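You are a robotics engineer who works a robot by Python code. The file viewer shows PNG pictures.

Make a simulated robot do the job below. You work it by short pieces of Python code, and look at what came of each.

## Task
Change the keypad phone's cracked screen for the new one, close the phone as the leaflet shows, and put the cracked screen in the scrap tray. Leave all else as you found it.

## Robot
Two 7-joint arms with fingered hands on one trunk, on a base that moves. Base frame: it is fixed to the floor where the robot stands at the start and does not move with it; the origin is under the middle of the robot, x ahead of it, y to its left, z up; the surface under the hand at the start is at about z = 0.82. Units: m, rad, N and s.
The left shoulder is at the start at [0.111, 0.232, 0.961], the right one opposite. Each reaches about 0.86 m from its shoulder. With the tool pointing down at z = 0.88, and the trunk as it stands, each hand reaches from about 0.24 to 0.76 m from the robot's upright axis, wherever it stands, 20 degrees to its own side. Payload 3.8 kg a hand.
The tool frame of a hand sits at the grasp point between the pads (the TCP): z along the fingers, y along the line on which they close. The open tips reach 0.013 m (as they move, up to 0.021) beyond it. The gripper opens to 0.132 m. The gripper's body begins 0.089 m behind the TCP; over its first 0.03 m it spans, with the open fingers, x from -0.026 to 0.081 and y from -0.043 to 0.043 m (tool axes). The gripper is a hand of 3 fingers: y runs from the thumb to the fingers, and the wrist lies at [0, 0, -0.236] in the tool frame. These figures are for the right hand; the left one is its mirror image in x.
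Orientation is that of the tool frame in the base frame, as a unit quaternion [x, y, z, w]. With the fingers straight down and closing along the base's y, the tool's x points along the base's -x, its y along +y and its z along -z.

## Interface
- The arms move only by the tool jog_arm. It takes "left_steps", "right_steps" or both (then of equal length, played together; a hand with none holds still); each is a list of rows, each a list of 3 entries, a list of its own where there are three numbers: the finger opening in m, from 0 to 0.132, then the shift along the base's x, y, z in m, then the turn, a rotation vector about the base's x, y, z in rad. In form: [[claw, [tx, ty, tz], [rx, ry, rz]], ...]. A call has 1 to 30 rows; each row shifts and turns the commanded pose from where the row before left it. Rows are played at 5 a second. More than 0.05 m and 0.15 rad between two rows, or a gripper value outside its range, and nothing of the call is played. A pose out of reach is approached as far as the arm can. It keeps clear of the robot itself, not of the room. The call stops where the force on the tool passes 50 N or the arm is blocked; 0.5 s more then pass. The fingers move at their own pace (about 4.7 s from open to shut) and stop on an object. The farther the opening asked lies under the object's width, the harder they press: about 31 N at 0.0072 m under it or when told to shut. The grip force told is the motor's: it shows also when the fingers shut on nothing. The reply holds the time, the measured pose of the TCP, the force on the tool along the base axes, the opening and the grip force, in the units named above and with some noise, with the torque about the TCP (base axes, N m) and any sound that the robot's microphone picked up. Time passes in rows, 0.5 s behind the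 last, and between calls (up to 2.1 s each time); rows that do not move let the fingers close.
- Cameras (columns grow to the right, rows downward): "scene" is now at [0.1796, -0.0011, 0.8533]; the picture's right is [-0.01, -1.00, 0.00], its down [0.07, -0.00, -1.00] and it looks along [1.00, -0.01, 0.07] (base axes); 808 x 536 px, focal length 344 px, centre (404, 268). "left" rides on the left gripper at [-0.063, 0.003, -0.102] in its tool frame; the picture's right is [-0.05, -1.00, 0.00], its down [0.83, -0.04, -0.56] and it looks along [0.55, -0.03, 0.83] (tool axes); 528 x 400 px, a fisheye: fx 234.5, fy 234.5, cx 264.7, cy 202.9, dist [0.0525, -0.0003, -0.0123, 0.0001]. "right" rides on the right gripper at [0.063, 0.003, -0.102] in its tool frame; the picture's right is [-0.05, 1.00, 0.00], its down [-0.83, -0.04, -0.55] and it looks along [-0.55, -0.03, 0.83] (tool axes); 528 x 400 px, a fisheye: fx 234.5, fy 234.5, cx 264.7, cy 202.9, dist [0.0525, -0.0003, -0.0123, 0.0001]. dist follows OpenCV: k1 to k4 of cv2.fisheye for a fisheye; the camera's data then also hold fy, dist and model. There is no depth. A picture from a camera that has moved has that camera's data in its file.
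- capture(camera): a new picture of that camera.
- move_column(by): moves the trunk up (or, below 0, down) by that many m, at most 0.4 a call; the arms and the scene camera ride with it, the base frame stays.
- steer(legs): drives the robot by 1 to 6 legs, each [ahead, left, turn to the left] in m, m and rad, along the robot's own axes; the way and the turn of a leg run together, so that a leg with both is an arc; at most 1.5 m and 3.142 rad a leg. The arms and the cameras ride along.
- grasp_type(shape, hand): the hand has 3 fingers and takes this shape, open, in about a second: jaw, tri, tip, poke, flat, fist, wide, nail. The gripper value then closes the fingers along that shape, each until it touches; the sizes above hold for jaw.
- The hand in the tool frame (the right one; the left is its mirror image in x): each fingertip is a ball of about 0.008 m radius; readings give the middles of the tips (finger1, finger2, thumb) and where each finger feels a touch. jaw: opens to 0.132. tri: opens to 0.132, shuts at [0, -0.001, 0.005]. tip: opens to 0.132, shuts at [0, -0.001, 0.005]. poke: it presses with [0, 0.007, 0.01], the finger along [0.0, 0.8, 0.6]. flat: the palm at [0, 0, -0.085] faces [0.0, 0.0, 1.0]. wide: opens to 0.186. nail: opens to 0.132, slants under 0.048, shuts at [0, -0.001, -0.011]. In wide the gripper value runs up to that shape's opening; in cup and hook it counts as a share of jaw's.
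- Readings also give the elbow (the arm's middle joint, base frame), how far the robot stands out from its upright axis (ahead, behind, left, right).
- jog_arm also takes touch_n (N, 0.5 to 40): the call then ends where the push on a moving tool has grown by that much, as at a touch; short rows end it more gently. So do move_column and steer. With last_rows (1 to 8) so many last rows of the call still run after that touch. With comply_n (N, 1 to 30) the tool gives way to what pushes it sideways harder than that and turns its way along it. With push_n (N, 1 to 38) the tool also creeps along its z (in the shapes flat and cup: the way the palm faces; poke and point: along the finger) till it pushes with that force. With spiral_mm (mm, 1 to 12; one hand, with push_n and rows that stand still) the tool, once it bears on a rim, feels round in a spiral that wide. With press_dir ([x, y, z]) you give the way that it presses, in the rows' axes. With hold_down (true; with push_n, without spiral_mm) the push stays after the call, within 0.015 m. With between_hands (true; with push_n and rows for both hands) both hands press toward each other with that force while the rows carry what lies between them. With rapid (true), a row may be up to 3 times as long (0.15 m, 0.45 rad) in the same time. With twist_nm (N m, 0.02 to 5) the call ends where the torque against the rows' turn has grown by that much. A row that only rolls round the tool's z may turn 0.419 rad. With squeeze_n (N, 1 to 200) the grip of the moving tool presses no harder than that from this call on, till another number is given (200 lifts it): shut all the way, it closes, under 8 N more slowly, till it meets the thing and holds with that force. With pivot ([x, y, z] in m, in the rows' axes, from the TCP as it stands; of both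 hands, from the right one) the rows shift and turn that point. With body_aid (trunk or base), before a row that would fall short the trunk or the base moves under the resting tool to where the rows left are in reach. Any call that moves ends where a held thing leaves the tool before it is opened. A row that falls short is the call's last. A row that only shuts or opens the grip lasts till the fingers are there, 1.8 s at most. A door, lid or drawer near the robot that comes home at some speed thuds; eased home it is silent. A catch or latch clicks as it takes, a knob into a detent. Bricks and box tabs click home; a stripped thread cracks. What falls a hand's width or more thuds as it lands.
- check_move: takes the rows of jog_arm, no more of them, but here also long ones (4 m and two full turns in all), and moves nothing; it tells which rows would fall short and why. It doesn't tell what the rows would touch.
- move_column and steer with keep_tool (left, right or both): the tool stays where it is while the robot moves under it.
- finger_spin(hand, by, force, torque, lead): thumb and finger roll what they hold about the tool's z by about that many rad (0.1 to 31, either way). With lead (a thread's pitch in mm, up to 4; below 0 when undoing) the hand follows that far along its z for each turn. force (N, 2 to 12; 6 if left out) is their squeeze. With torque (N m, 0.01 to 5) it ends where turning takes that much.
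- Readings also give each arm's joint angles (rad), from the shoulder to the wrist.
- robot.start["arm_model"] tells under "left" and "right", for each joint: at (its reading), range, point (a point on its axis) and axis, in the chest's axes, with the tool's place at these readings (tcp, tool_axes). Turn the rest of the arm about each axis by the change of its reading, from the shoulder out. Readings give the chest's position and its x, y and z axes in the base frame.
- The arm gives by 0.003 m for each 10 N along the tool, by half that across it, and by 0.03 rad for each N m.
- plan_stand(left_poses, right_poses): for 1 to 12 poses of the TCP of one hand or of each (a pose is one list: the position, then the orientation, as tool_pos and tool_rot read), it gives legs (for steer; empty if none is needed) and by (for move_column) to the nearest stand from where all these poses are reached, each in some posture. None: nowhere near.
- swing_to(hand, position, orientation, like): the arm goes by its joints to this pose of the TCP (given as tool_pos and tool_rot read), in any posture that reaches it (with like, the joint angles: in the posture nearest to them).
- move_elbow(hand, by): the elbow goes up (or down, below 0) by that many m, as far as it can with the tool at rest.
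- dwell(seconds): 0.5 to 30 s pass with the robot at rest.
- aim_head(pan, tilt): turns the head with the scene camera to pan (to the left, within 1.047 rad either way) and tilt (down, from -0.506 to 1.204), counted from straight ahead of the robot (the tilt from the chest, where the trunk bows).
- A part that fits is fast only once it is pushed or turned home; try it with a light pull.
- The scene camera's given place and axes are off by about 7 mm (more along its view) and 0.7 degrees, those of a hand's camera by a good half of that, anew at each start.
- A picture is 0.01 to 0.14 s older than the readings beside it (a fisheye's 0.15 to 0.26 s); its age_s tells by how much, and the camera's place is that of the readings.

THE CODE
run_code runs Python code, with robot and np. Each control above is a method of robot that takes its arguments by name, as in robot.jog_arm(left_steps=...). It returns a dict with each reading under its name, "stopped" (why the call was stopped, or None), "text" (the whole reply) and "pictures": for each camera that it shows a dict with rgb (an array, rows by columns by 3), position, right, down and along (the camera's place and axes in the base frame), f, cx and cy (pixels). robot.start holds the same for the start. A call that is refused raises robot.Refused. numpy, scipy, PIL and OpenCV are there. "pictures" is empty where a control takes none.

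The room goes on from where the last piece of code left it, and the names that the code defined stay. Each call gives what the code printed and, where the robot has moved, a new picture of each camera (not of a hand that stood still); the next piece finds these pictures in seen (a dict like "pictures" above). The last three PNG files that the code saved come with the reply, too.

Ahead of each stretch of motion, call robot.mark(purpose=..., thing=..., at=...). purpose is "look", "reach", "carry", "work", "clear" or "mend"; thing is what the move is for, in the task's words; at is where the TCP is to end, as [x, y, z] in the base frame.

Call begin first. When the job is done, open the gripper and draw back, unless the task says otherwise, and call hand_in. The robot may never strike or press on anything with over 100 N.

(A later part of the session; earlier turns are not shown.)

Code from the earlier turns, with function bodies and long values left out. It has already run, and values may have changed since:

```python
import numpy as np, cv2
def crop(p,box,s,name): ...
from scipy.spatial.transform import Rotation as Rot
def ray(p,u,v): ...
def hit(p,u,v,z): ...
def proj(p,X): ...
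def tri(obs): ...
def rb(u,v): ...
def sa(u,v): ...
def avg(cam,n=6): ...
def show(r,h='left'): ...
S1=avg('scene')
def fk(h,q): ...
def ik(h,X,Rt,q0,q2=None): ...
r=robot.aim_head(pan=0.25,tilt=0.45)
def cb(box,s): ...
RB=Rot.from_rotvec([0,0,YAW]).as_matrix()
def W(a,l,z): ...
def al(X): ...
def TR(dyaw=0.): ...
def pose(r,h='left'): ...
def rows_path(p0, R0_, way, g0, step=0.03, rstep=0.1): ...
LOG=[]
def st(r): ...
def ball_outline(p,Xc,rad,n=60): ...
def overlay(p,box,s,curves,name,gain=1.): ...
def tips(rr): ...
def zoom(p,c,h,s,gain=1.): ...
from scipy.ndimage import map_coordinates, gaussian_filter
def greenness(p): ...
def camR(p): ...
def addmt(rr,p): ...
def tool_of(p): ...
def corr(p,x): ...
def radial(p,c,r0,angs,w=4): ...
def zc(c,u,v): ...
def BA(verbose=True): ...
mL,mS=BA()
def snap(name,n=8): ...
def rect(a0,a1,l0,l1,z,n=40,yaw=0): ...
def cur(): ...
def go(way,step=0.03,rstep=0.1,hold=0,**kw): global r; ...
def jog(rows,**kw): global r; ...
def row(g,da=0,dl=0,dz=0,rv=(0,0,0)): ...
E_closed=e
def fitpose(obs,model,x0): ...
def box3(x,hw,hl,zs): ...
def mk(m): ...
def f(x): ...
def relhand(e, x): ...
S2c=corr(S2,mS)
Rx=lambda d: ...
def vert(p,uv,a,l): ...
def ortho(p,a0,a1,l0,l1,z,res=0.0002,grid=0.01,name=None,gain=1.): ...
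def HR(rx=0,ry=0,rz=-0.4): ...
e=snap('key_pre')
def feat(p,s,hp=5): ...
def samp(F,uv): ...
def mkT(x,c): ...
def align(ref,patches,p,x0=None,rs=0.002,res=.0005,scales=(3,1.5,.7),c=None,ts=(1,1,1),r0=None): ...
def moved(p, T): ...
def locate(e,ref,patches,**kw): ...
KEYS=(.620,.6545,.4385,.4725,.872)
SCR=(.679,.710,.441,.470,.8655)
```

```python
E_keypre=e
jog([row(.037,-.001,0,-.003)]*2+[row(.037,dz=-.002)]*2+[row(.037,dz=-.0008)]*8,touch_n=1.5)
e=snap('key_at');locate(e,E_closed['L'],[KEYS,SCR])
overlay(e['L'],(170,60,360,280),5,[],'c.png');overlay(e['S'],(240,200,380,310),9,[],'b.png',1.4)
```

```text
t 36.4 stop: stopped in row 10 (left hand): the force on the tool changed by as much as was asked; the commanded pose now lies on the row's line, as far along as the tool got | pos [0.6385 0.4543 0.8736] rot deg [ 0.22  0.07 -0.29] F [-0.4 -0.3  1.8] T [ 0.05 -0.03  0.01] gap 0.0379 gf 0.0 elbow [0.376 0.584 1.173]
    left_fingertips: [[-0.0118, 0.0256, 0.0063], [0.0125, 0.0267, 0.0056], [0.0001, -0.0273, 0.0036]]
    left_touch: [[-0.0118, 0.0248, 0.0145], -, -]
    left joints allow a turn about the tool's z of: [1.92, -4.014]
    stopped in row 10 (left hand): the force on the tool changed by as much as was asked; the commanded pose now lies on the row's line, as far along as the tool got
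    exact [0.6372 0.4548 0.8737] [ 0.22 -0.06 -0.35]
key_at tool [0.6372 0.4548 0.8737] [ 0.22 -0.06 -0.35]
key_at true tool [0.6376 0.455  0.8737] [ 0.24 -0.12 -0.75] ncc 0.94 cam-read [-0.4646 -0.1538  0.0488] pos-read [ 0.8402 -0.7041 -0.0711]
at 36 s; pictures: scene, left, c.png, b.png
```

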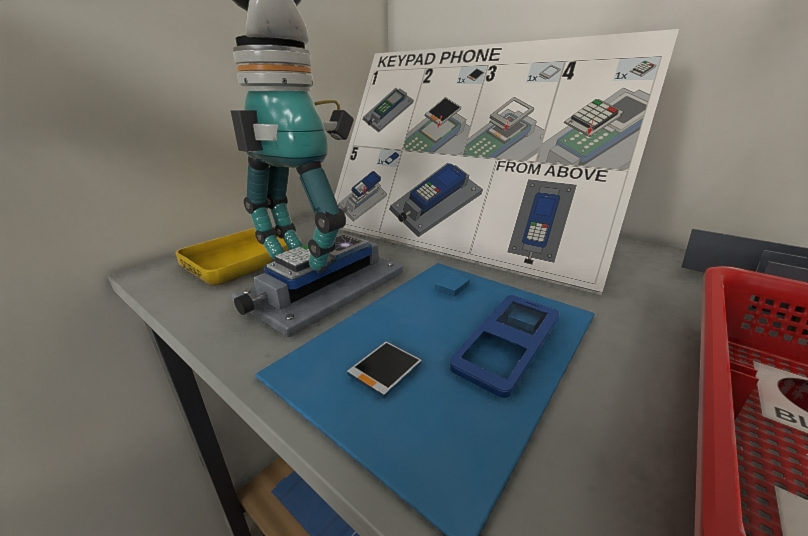

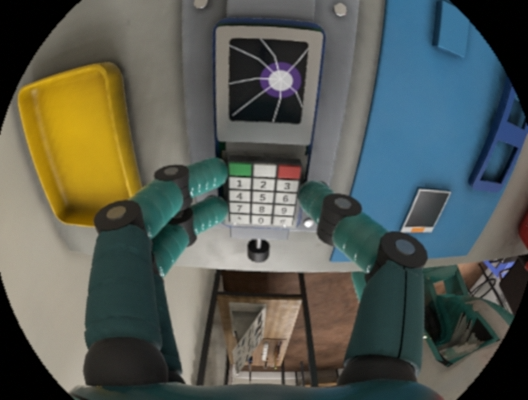

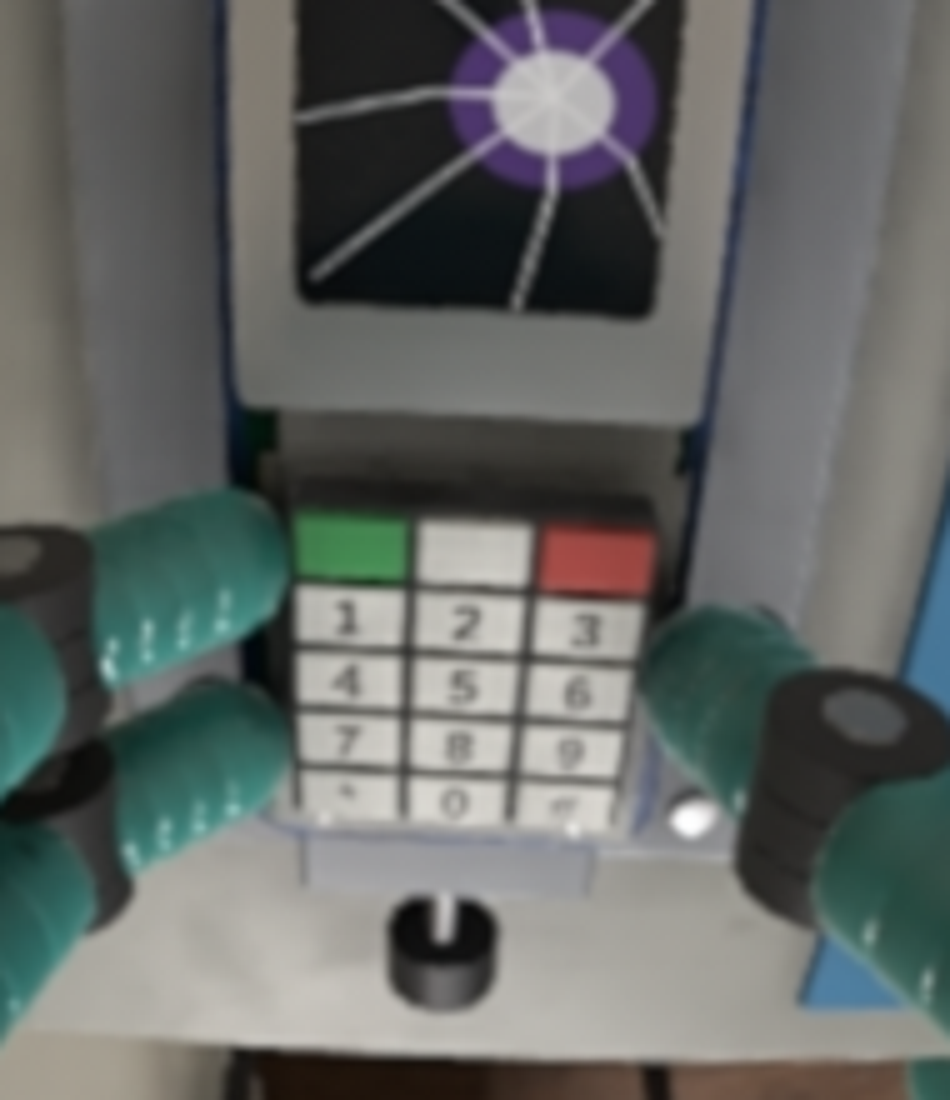

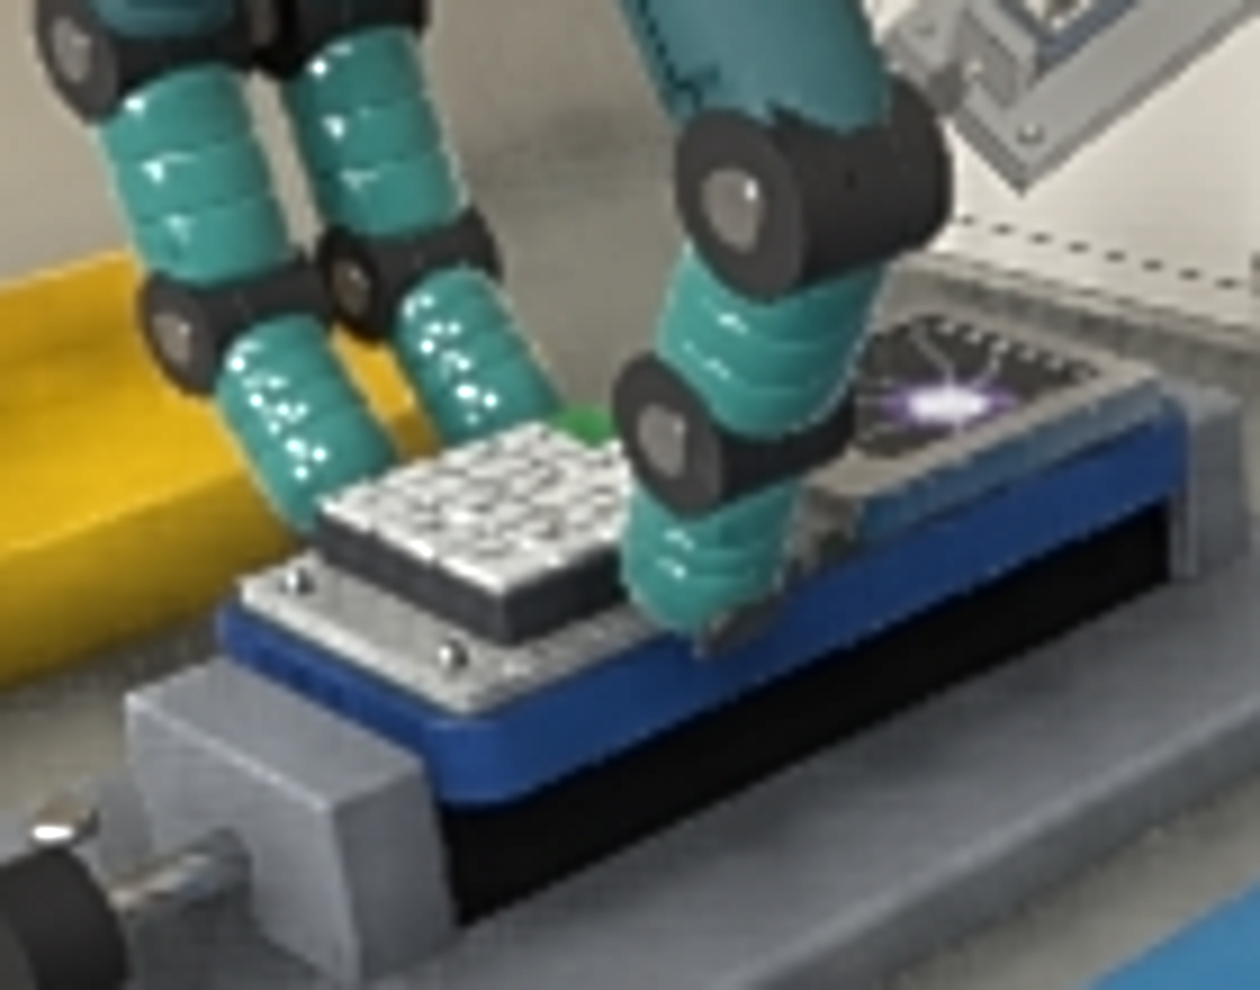

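```python
E_keyat=e
jog([row(.029)]*3,squeeze_n=5)
e=snap('key_grip');locate(e,E_closed['L'],[SCR]);E_keygrip=e
overlay(e['L'],(170,60,360,280),5,[],'a.png')
if r['left_gripper_force']>3:
    robot.mark(purpose='carry',thing='keypad to the rest block on the mat',at=W(.75,.334,.846).tolist())
    jog([row(.029,dz=.0015)]*3+[row(.029,dz=.002)]*2,touch_n=5)
    e=snap('key_lift')
    overlay(e['L'],(170,60,360,280),5,[],'c.png');overlay(e['S'],(240,200,380,310),9,[],'b.png',1.4)
```

```text
t 37.3 stop: None | pos [0.6385 0.4546 0.8734] rot deg [ 0.    0.36 -0.29] F [ 0.3 -0.   2.8] T [ 0.08 -0.06 -0.03] gap 0.0352 gf 5.2 elbow [0.376 0.584 1.173]
    left_mean force: [0.02, 0.15, 2.03]
    left_fingertips: [[-0.0121, 0.0249, 0.0047], [0.0128, 0.0251, 0.0052], [-0.0005, -0.0263, 0.0043]]
    left_touch: [[-0.0134, 0.0211, 0.0099], [0.0118, 0.02, 0.0067], [-0.0002, -0.0191, 0.0045]]
    left joints allow a turn about the tool's z of: [1.92, -4.014]
    exact [0.6378 0.4556 0.8744] [ 0.18  0.4  -0.32]
key_grip tool [0.6378 0.4556 0.8744] [ 0.18  0.4  -0.32]
key_grip true tool [0.6376 0.4545 0.8715] [ 0.18  0.4  -0.32] ncc 0.97 cam-read [0.2447 1.181  2.9775] pos-read [0.9092 0.1834 1.9494]
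t 38.8 stop: None | pos [0.6363 0.4526 0.8809] rot deg [-0.11  0.33 -0.29] F [0.4 0.5 0.8] T [ 0.01 -0.    0.06] gap 0.0347 gf 4.8 elbow [0.377 0.584 1.179]
    left_fingertips: [[-0.0121, 0.0249, 0.0047], [0.0128, 0.0251, 0.0052], [-0.0005, -0.0263, 0.0043]]
    left_touch: [[-0.0104, 0.0189, 0.0077], [0.012, 0.019, 0.0057], [0.0003, -0.0182, 0.0041]]
    left joints allow a turn about the tool's z of: [1.92, -4.014]
    exact [0.6364 0.4537 0.8832] [-0.14  0.45 -0.26]
key_lift tool [0.6364 0.4537 0.8832] [-0.14  0.45 -0.26]
at 39 s; pictures: scene, left, a.png, c.png, b.png
```

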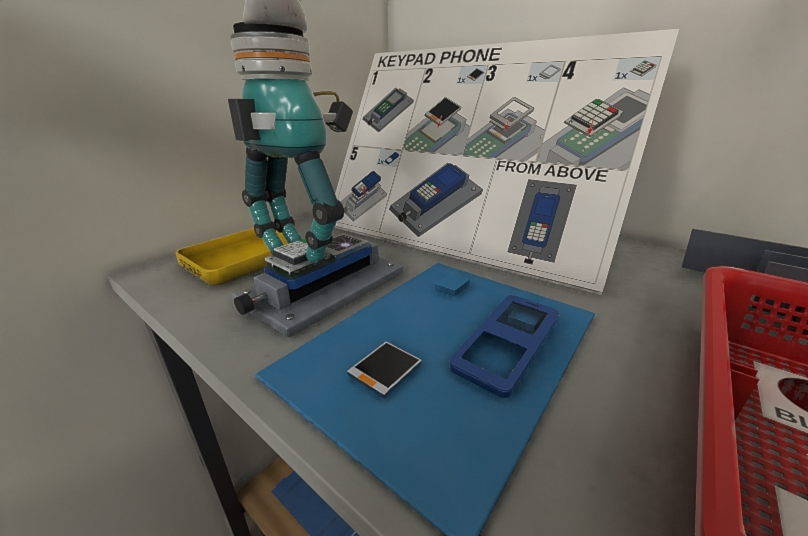

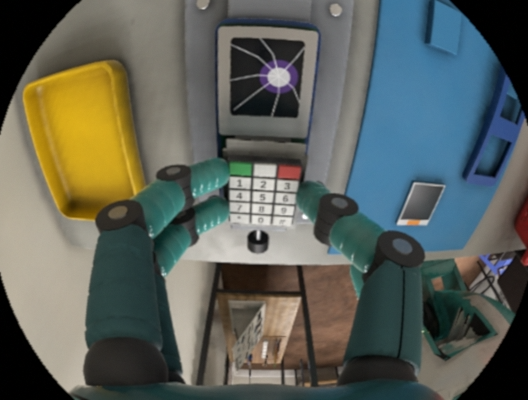

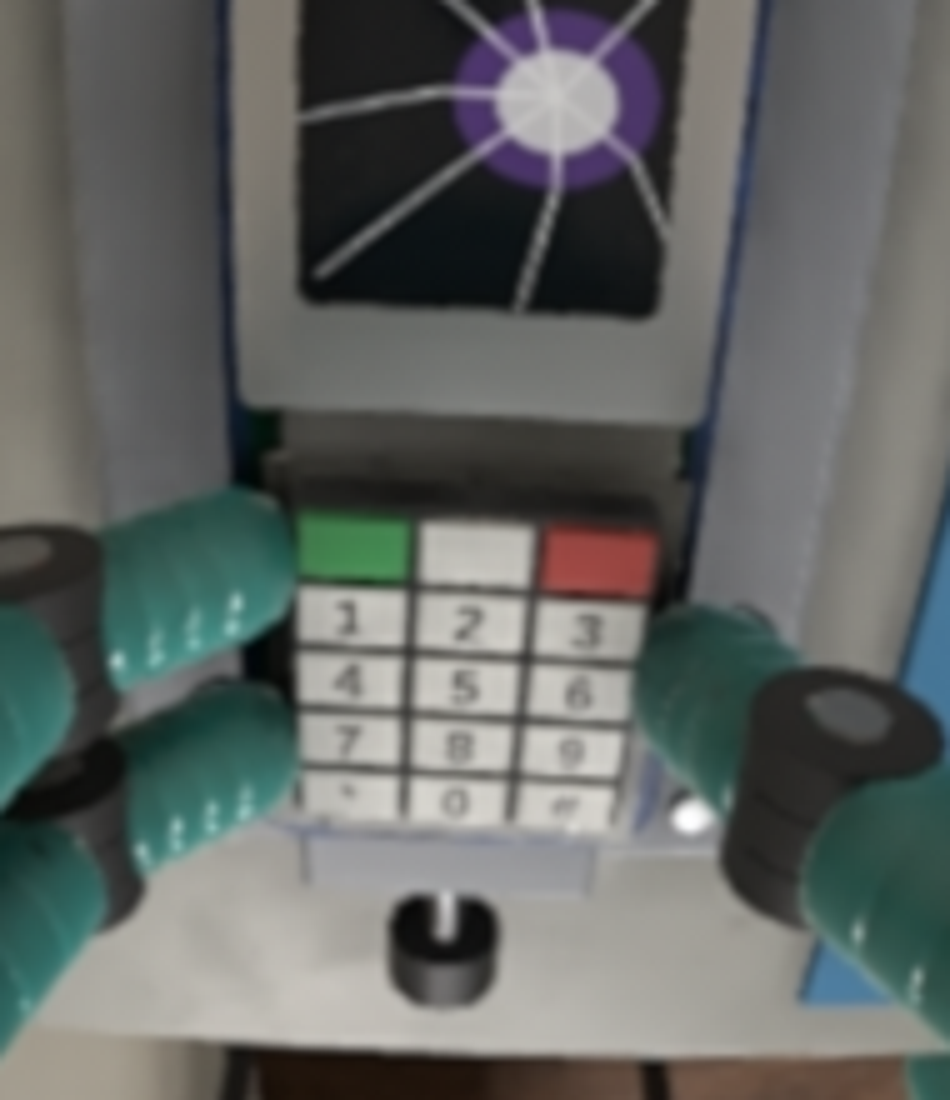

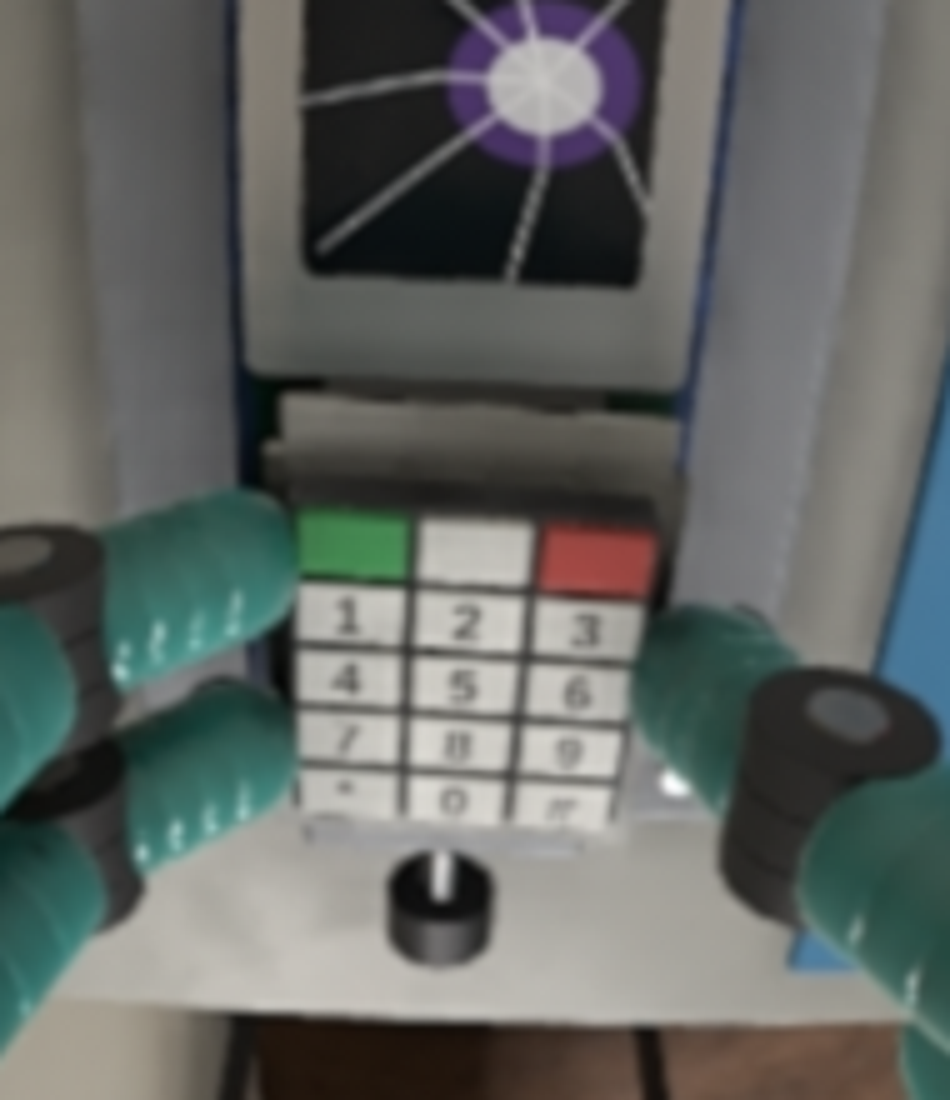

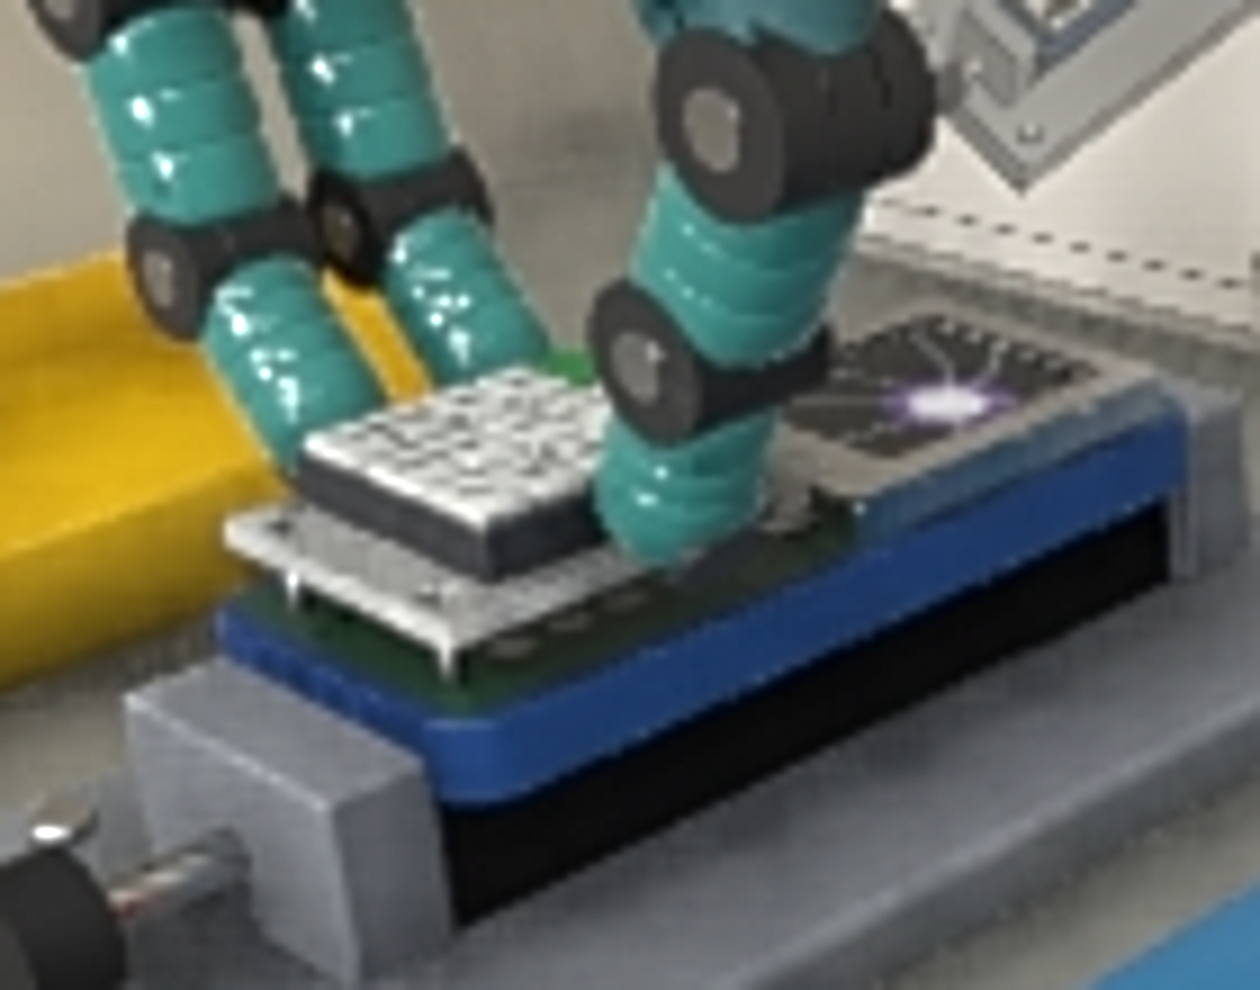

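```python
E_keylift=e
S1c=corr(S1,mS)
for u2,u1 in [((679,29),(593,254.5)),((375,53),(415.5,256.5)),((602,291),(589.5,404)),((327,223),(385.5,367.5))]: print(al(tri([(S2c,*u2),(S1c,*u1)])[0]))
go([(W(.638,.452,.895),HR(),.029),(W(.67,.41,.897),HR(),.029),(W(.735,.345,.878),HR(),.029),(W(.747,.334,.858),HR(),.029)],step=.016,hold=1)
e=snap('key_over_pad')
overlay(e['L'],(130,10,410,290),4,[proj(e['L'],rect(.731,.766,.3215,.347,.833))],'a.png')
overlay(e['S'],(390,210,530,320),9,[],'b.png',1.5)
overlay(e['S'],(250,210,390,310),9,[],'c.png',1.4)
```

```text
[1.0099 0.2119 1.0883]
[0.9636 0.6373 1.0876]
[0.8507 0.1981 0.8218]
[0.8073 0.6182 0.8241]
t 41.8 stop: None | pos [0.7482 0.3327 0.8567] rot deg [ 0.22  0.07 -0.15] F [ 0.6  0.  -0.6] T [-0.02  0.02  0.  ] gap 0.0347 gf 4.7 elbow [0.494 0.479 1.145]
    left_fingertips: [[-0.0121, 0.0249, 0.0047], [0.0128, 0.0251, 0.0052], [-0.0005, -0.0263, 0.0043]]
    left_touch: [[-0.0108, 0.0192, 0.0069], [0.0124, 0.0194, 0.0052], [-0.0005, -0.0189, 0.0037]]
    left joints allow a turn about the tool's z of: [1.92, -4.014]
    exact [0.7469 0.3333 0.8567] [ 0.24  0.15 -0.23]
key_over_pad tool [0.7469 0.3333 0.8567] [ 0.24  0.15 -0.23]
at 42 s; pictures: scene, left, a.png, b.png, c.png
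```

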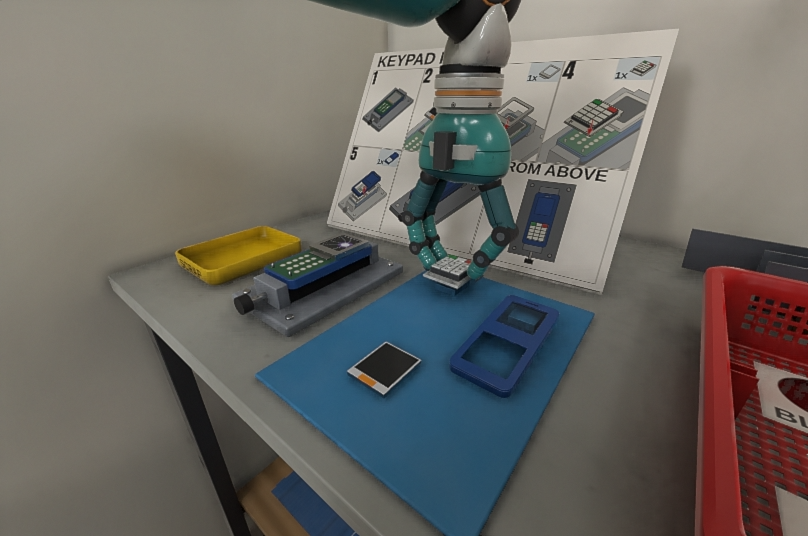

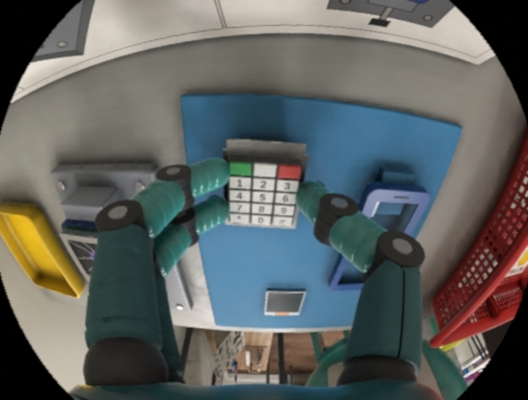

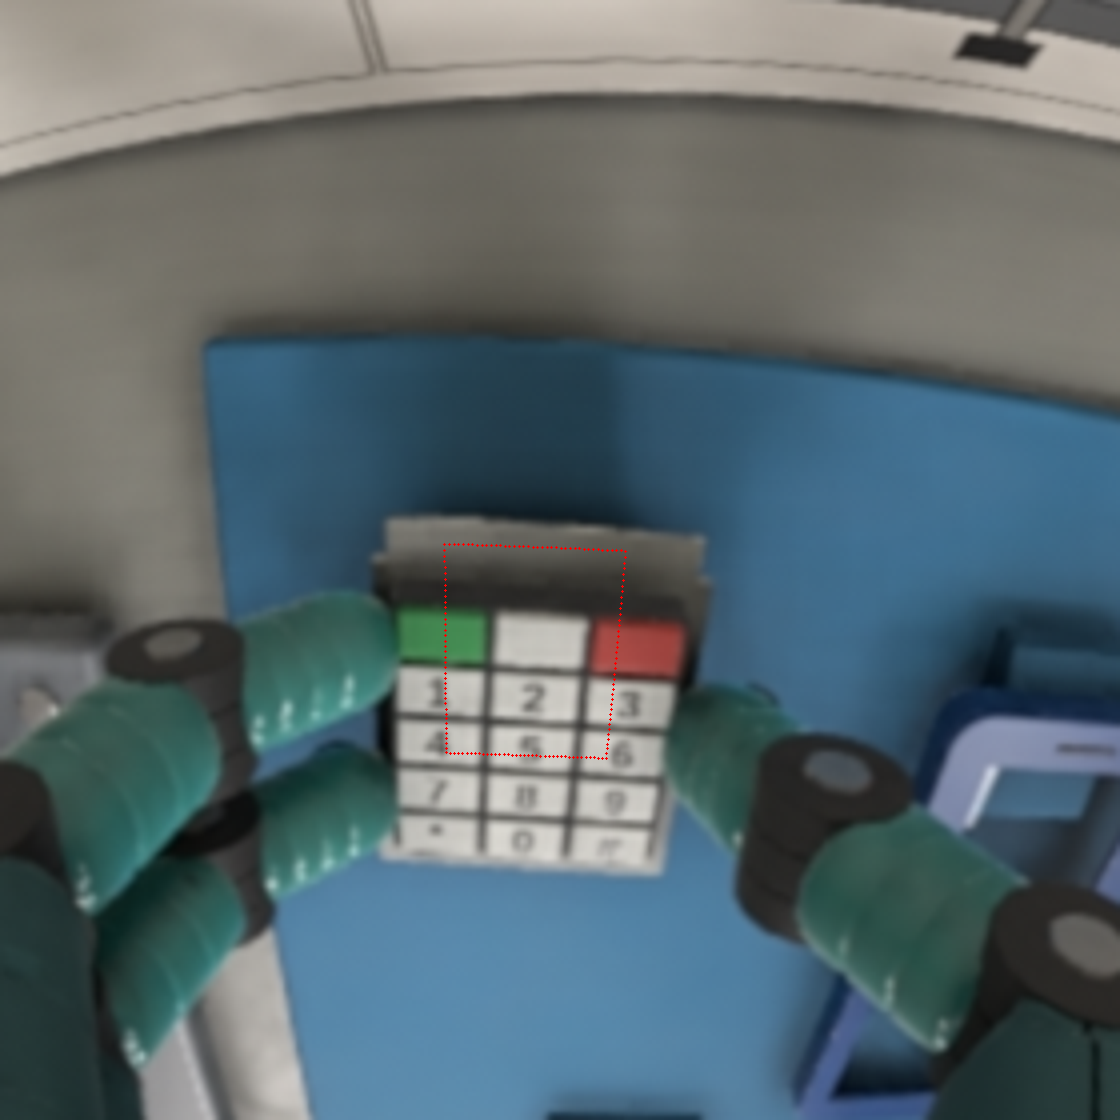

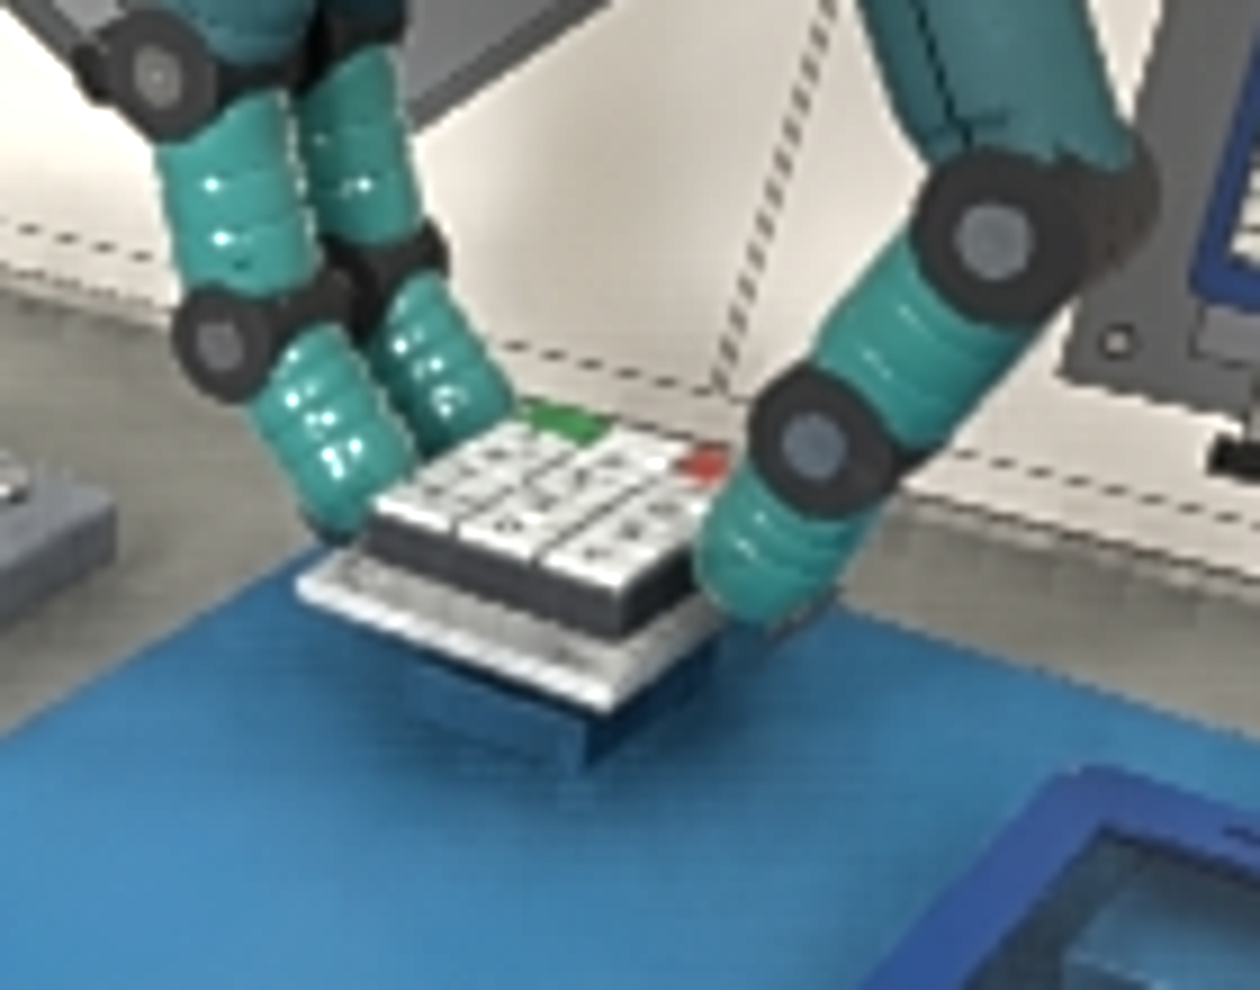

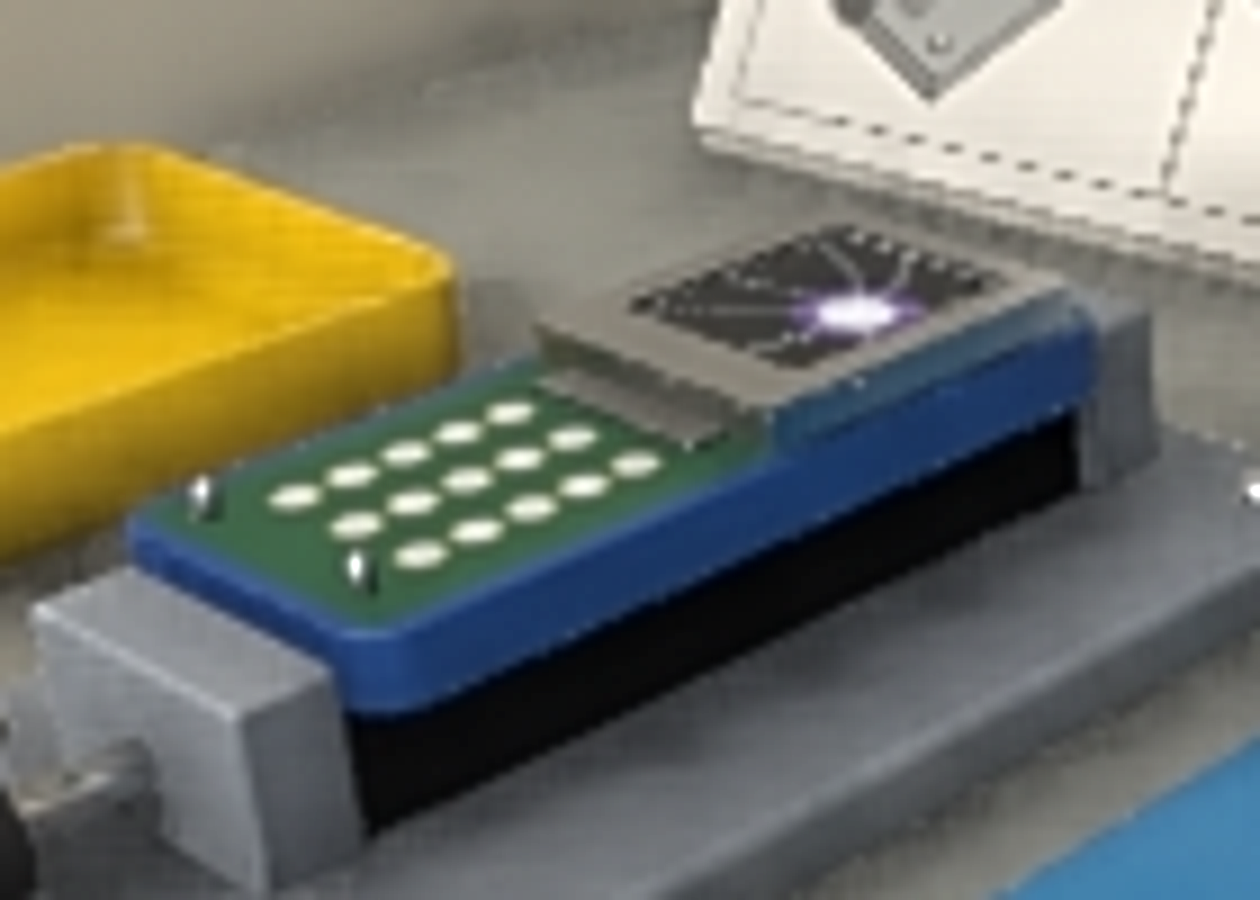

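```python
jog([row(.029,.0003,.0002,-.003)]*3+[row(.029,dz=-.001)]*8,touch_n=1.5)
e=snap('key_down');E_keydown=e
overlay(e['L'],(130,10,410,290),4,[proj(e['L'],rect(.731,.766,.3215,.347,.833))],'a.png')
overlay(e['S'],(390,210,530,320),9,[],'b.png',1.5)
```

```text
t 43.9 stop: stopped in row 8 (left hand): the force on the tool changed by as much as was asked; the commanded pose now lies on the row's line, as far along as the tool got | pos [0.7492 0.3345 0.8458] rot deg [ 0.22  0.07 -0.15] F [-0.6  0.2  0.3] T [ 0.01 -0.02  0.  ] gap 0.0347 gf 5.1 elbow [0.491 0.477 1.138]
    left_fingertips: [[-0.0121, 0.0249, 0.0047], [0.0128, 0.0251, 0.0052], [-0.0005, -0.0263, 0.0043]]
    left_touch: [[-0.0108, 0.0187, 0.007], [0.0113, 0.0201, 0.0066], [0.0005, -0.0197, 0.004]]
    left joints allow a turn about the tool's z of: [1.92, -3.84]
    stopped in row 8 (left hand): the force on the tool changed by as much as was asked; the commanded pose now lies on the row's line, as far along as the tool got
    exact [0.7497 0.3356 0.8464] [ 0.29 -0.02 -0.29]
key_down tool [0.7497 0.3356 0.8464] [ 0.29 -0.02 -0.29]
at 44 s; pictures: scene, left, a.png, b.png
```

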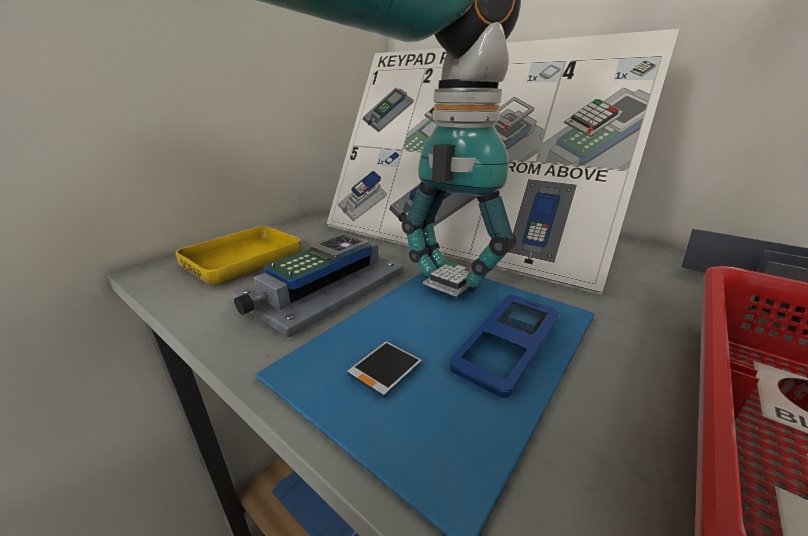

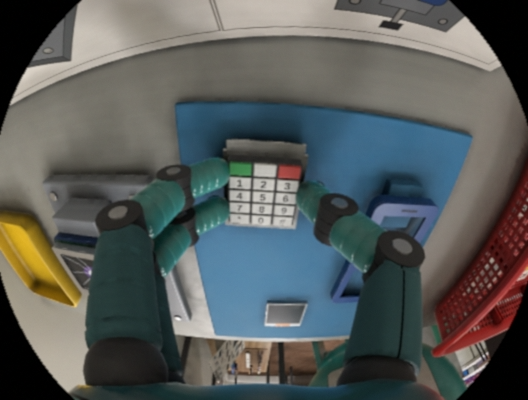

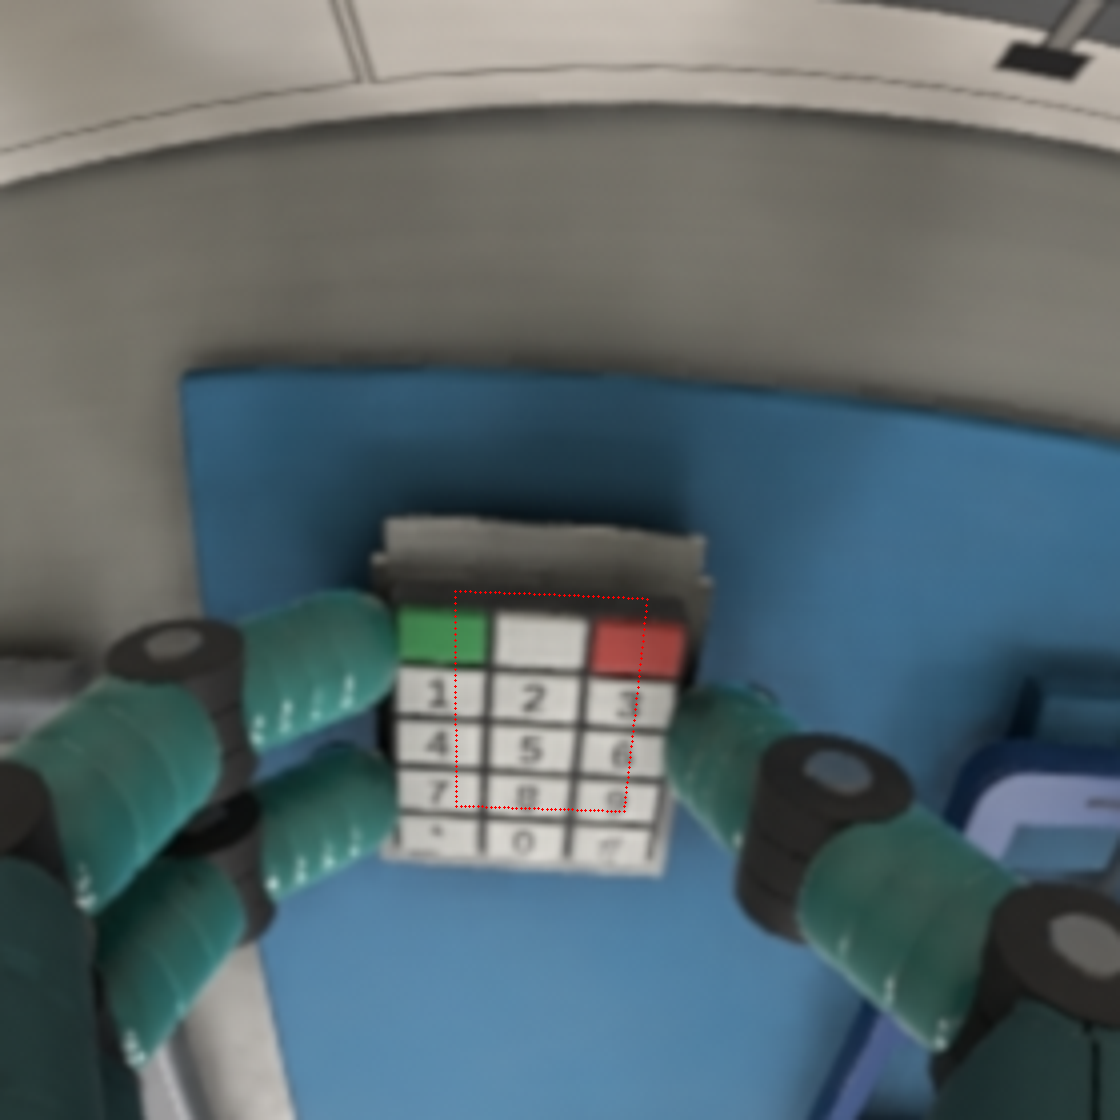

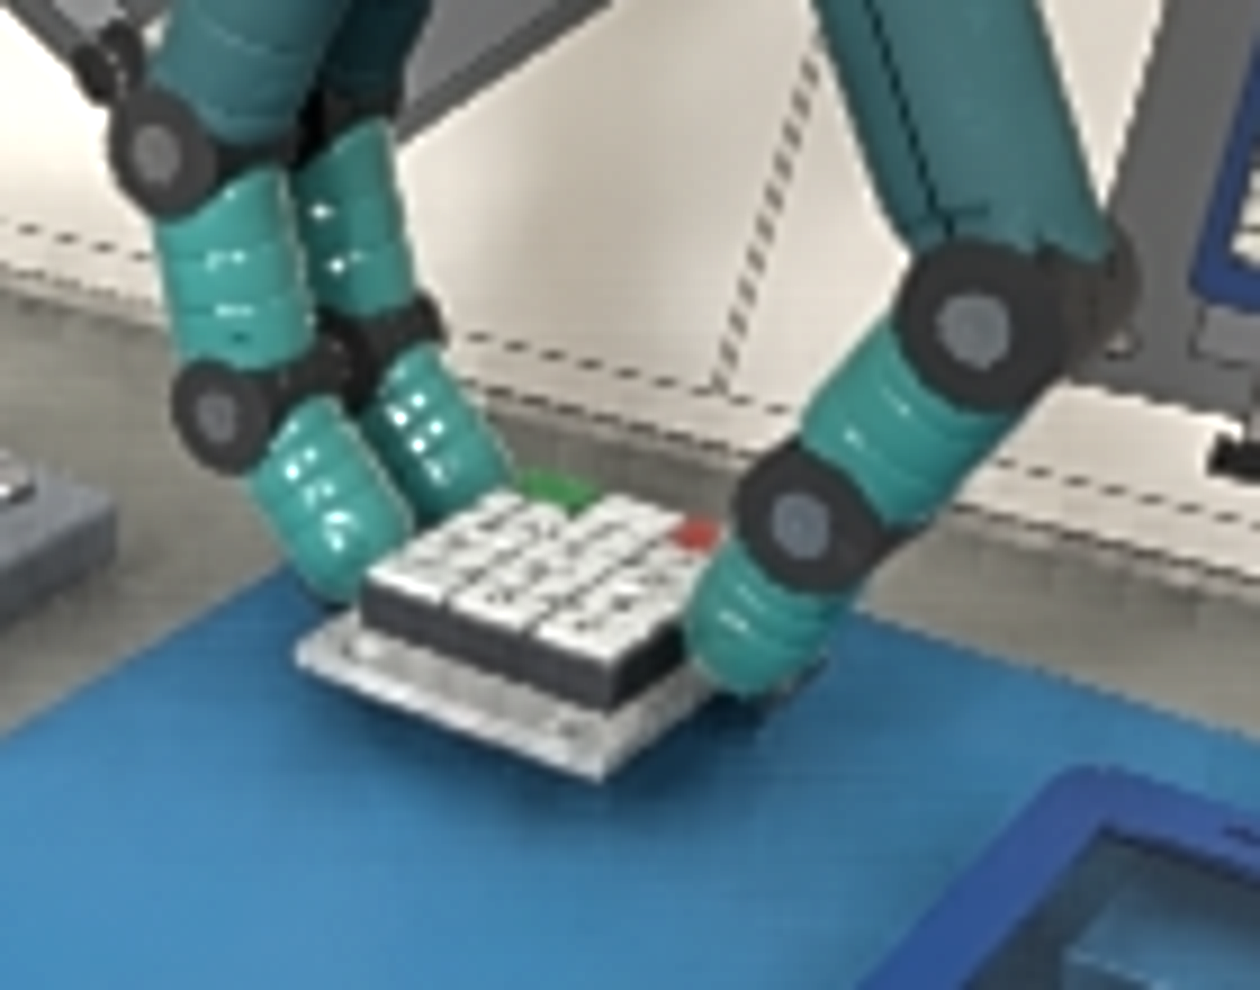

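```python
robot.mark(purpose='clear',thing='keypad',at=W(.745,.34,.885).tolist())
jog([row(.040),row(.044),row(.046,dz=.003),row(.048,dz=.01),row(.05,-.001,.002,.013),row(.05,-.003,.004,.013)])
e=snap('key_left');E_keyleft=e
robot.mark(purpose='reach',thing='screen frame',at=W(.692,.4555,.87).tolist())
r=robot.grasp_type(shape='nail',hand='left');st(r)
go([(W(.715,.42,.91),HR(),.047),(W(.692,.4555,.905),HR(),.047),(W(.692,.4555,.895),HR(),.047)],step=.0105,hold=2)
e=snap('frame_hover')
overlay(e['L'],(110,50,430,330),4,[],'a.png')
overlay(e['S'],(265,170,405,300),9,[],'b.png',1.5)
```

```text
t 46.2 stop: None | pos [0.7462 0.3419 0.8857] rot deg [ 0.25 -0.04 -0.15] F [ 0.2  0.1 -0.1] T [ 0.   -0.02 -0.01] gap 0.0503 gf 0.1 elbow [0.487 0.489 1.157]
    left_fingertips: [[-0.0124, 0.0331, 0.0056], [0.0116, 0.0333, 0.0049], [0.0004, -0.033, 0.0044]]
    left joints allow a turn about the tool's z of: [1.92, -4.014]
    exact [0.7462 0.3425 0.8869] [ 0.21 -0.07 -0.26]
key_left tool [0.7462 0.3425 0.8869] [ 0.21 -0.07 -0.26]
t 47.1 stop: None | pos [0.7463 0.3418 0.8856] rot deg [ 0.25 -0.04 -0.15] F [-0.4 -0.4  0.3] T [-0.04 -0.02 -0.01] gap 0.1318 gf 0.0 elbow [0.487 0.489 1.157]
    left_fingertips: [[-0.0122, 0.073, 0.0065], [0.0125, 0.0725, 0.0061], [-0.0005, -0.0746, 0.0041]]
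t 50.6 stop: None | pos [0.6918 0.4536 0.8934] rot deg [-0.04 -0.25 -0.65] F [ 0.7 -1.   0.9] T [ 0.02 -0.03  0.01] gap 0.049 gf 0.1 elbow [0.413 0.561 1.168]
    left_mean force: [0.07, 0.17, -0.43]
    left_fingertips: [[-0.0124, 0.0308, -0.0107], [0.0119, 0.0317, -0.0098], [0.0002, -0.0331, -0.0126]]
    left joints allow a turn about the tool's z of: [1.745, -4.014]
    exact [0.6916 0.4548 0.8929] [ 0.03 -0.19 -0.62]
frame_hover tool [0.6916 0.4548 0.8929] [ 0.03 -0.19 -0.62]
at 51 s; pictures: scene, left, a.png, b.png
```

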